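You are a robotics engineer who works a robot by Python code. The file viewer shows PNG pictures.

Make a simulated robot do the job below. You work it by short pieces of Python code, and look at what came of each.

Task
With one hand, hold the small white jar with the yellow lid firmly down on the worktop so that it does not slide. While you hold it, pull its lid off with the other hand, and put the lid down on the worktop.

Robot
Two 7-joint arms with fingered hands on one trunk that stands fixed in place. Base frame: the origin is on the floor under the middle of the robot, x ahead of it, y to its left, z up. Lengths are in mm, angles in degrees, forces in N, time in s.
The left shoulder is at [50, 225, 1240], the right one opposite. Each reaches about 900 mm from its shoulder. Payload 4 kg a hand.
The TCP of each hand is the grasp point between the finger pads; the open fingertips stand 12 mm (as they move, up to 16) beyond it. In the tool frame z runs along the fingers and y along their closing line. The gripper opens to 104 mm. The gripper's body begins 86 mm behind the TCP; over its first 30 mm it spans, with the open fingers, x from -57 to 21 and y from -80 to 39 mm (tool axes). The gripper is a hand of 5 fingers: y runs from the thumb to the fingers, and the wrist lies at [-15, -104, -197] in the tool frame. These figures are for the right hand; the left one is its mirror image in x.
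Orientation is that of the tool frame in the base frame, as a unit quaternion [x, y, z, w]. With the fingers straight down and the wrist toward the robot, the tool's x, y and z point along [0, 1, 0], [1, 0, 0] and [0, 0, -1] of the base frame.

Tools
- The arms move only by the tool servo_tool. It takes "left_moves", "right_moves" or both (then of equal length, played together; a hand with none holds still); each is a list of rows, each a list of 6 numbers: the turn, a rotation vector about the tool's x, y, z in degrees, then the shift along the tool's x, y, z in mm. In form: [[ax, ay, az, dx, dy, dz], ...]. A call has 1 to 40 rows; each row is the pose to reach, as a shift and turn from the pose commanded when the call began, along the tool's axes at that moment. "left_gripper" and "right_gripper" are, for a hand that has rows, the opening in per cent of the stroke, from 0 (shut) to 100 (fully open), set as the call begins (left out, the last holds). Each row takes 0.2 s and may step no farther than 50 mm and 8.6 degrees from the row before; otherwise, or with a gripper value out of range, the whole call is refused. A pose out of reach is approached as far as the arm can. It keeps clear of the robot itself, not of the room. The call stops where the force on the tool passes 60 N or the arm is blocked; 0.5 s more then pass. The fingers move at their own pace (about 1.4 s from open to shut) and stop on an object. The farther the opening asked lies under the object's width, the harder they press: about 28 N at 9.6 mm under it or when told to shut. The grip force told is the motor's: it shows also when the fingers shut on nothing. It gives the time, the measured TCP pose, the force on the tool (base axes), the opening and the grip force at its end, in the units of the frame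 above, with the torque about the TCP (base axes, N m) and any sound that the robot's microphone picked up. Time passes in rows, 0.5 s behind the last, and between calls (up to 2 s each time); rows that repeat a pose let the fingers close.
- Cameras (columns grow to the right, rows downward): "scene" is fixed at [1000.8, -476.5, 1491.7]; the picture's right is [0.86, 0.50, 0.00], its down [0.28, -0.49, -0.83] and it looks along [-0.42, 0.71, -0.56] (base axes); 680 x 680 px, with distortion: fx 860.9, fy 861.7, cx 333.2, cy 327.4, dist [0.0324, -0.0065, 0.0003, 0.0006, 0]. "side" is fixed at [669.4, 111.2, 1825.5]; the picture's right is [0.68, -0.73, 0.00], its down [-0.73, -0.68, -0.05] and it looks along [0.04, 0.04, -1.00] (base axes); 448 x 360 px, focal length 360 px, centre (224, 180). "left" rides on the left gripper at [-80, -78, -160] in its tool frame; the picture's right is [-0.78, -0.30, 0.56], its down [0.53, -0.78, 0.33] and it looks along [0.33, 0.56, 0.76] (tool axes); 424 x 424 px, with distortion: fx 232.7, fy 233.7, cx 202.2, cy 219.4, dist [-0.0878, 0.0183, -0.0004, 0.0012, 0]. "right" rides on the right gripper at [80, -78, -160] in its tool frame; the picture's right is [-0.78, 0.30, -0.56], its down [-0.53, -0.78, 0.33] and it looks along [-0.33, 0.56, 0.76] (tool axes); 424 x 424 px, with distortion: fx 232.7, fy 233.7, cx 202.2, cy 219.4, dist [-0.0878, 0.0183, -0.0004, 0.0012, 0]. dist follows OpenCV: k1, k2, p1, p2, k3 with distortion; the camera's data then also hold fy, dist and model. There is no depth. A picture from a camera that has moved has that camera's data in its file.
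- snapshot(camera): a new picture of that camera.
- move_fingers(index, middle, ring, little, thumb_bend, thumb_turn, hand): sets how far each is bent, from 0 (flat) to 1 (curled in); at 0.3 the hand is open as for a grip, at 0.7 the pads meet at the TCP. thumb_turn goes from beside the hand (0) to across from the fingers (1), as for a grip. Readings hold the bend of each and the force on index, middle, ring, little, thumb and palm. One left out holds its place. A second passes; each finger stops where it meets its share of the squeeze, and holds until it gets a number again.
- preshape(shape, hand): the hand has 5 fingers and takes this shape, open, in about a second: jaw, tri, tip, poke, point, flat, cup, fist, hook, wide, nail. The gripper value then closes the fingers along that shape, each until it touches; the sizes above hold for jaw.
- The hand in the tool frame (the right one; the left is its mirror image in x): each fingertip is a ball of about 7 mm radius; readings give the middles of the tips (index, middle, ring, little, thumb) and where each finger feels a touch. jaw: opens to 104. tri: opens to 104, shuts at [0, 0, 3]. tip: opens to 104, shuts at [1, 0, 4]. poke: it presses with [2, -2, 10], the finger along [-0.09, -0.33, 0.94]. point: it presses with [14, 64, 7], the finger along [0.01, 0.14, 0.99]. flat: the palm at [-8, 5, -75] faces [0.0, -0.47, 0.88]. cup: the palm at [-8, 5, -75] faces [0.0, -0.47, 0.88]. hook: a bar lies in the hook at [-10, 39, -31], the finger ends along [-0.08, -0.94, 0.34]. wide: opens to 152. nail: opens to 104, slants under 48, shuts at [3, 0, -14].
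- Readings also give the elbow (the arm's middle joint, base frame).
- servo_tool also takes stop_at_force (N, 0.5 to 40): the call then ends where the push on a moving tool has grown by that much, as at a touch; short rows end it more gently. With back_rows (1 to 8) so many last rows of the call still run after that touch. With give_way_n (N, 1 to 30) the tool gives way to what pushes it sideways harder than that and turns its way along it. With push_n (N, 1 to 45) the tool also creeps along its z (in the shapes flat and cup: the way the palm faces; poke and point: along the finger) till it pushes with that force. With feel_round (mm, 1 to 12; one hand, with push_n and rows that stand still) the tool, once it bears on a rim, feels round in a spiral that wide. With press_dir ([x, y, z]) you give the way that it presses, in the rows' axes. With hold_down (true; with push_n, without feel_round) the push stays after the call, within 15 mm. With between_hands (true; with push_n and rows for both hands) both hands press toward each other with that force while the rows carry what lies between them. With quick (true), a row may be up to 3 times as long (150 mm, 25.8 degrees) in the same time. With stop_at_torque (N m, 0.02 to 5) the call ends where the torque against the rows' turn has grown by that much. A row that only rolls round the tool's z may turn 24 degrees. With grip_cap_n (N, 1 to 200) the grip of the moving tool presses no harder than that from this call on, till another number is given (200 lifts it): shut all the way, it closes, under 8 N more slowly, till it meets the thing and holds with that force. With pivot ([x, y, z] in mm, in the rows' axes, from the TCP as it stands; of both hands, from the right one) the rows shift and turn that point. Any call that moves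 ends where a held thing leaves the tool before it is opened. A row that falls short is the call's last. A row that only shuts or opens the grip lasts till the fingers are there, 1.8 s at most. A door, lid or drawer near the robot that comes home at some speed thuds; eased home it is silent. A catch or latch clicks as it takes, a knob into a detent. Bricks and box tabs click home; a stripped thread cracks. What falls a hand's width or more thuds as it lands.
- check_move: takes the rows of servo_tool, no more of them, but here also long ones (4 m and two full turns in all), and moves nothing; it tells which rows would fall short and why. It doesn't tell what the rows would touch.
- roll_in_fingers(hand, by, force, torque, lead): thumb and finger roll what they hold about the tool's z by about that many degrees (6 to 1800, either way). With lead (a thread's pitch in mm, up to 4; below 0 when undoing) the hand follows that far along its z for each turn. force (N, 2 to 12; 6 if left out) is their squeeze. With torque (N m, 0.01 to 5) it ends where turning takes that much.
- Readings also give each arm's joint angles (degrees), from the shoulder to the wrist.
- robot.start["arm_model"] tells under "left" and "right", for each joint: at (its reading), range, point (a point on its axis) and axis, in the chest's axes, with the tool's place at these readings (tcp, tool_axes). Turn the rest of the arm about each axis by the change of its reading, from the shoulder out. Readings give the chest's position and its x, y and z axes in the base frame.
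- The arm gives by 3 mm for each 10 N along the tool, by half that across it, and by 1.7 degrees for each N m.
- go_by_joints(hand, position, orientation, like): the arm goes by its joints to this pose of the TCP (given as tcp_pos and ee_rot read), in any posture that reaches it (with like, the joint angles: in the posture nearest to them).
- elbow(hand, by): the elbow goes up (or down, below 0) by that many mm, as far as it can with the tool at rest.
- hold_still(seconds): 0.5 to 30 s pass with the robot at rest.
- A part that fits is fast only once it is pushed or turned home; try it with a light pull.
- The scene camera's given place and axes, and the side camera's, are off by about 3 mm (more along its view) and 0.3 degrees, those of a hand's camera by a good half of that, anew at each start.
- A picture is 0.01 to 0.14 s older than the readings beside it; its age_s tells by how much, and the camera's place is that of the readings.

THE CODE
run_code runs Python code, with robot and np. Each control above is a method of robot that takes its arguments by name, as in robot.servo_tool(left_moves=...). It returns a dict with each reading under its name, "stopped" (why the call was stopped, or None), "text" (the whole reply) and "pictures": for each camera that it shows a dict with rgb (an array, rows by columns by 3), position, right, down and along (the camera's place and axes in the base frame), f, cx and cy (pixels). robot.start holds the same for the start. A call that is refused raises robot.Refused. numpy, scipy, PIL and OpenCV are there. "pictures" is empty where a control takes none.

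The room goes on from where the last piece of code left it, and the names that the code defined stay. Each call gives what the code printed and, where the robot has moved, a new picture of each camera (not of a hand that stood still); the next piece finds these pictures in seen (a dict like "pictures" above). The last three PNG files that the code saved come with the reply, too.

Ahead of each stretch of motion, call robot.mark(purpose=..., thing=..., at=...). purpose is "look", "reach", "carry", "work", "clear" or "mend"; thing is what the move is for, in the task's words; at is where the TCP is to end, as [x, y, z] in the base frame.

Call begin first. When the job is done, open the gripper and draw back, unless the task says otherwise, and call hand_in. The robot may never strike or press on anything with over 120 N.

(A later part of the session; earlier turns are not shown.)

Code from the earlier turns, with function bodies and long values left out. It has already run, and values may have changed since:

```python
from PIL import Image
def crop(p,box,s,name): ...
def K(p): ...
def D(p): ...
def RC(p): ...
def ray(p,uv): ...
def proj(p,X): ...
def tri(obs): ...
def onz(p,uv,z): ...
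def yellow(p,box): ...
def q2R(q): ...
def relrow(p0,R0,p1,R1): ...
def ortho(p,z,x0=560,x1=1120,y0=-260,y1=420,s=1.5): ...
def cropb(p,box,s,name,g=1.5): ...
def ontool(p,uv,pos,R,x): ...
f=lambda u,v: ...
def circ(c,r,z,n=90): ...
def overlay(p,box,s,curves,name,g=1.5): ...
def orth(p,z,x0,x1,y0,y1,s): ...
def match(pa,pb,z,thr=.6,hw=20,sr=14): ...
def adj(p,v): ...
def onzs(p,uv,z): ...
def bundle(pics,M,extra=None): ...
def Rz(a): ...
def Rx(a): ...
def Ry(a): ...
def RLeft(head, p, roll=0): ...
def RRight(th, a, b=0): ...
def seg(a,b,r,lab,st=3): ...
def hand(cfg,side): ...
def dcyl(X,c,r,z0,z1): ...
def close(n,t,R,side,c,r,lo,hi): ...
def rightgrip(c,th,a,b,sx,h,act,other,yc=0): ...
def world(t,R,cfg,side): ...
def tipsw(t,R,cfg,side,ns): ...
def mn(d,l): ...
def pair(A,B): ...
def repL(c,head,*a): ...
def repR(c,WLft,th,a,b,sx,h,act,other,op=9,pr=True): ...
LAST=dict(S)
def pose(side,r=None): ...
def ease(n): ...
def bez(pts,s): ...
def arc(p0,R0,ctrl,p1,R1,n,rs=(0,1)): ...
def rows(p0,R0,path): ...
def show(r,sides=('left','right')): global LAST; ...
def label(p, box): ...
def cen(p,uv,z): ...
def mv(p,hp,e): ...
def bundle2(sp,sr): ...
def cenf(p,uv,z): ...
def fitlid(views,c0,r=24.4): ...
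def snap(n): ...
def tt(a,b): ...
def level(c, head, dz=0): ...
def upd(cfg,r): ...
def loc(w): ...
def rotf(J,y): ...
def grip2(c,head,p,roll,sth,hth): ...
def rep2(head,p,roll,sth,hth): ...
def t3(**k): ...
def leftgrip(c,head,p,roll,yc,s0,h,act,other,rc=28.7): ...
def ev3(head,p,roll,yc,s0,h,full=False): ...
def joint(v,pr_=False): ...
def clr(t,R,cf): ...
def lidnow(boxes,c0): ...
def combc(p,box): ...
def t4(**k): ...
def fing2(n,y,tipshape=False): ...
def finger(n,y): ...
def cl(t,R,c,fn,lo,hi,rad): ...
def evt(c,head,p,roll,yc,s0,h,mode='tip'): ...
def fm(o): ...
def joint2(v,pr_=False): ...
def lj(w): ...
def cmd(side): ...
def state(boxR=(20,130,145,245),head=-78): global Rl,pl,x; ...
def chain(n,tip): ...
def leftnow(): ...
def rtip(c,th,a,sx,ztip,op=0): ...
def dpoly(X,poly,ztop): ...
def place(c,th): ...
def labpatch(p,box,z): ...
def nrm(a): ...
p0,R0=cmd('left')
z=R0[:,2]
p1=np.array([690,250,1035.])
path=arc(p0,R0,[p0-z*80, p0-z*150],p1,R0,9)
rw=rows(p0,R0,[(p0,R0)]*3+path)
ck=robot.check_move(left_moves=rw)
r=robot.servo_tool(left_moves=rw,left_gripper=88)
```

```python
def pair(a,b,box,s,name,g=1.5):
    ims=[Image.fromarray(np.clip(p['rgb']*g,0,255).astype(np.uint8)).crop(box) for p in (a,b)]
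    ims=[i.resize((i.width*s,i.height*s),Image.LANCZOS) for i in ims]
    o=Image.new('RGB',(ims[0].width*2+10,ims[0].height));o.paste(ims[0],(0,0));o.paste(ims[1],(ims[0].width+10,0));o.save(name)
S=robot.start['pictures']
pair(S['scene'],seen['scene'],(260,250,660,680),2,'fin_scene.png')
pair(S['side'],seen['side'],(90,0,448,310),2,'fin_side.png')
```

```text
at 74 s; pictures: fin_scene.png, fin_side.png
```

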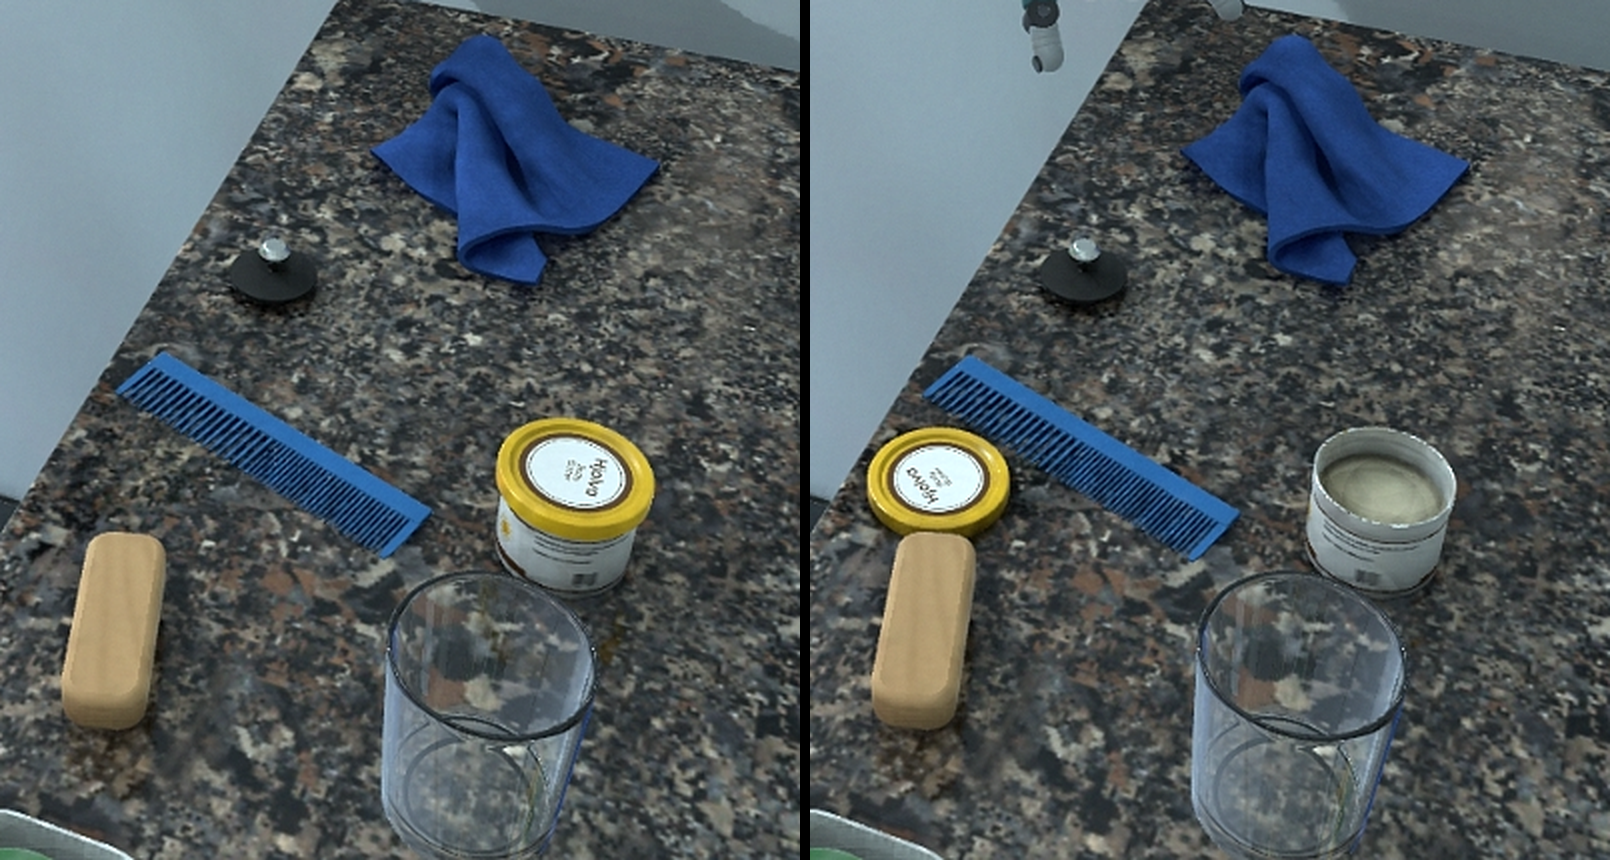

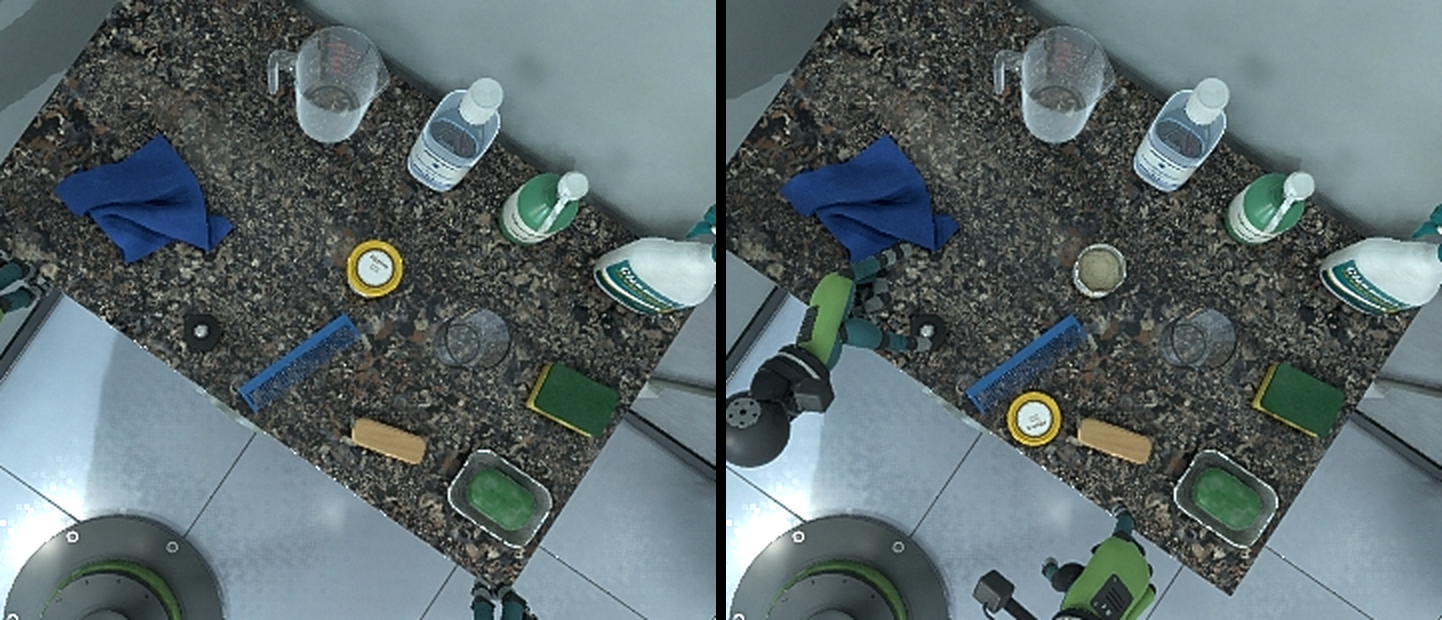

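Request:
hand_in()

```text
Handed in.
```

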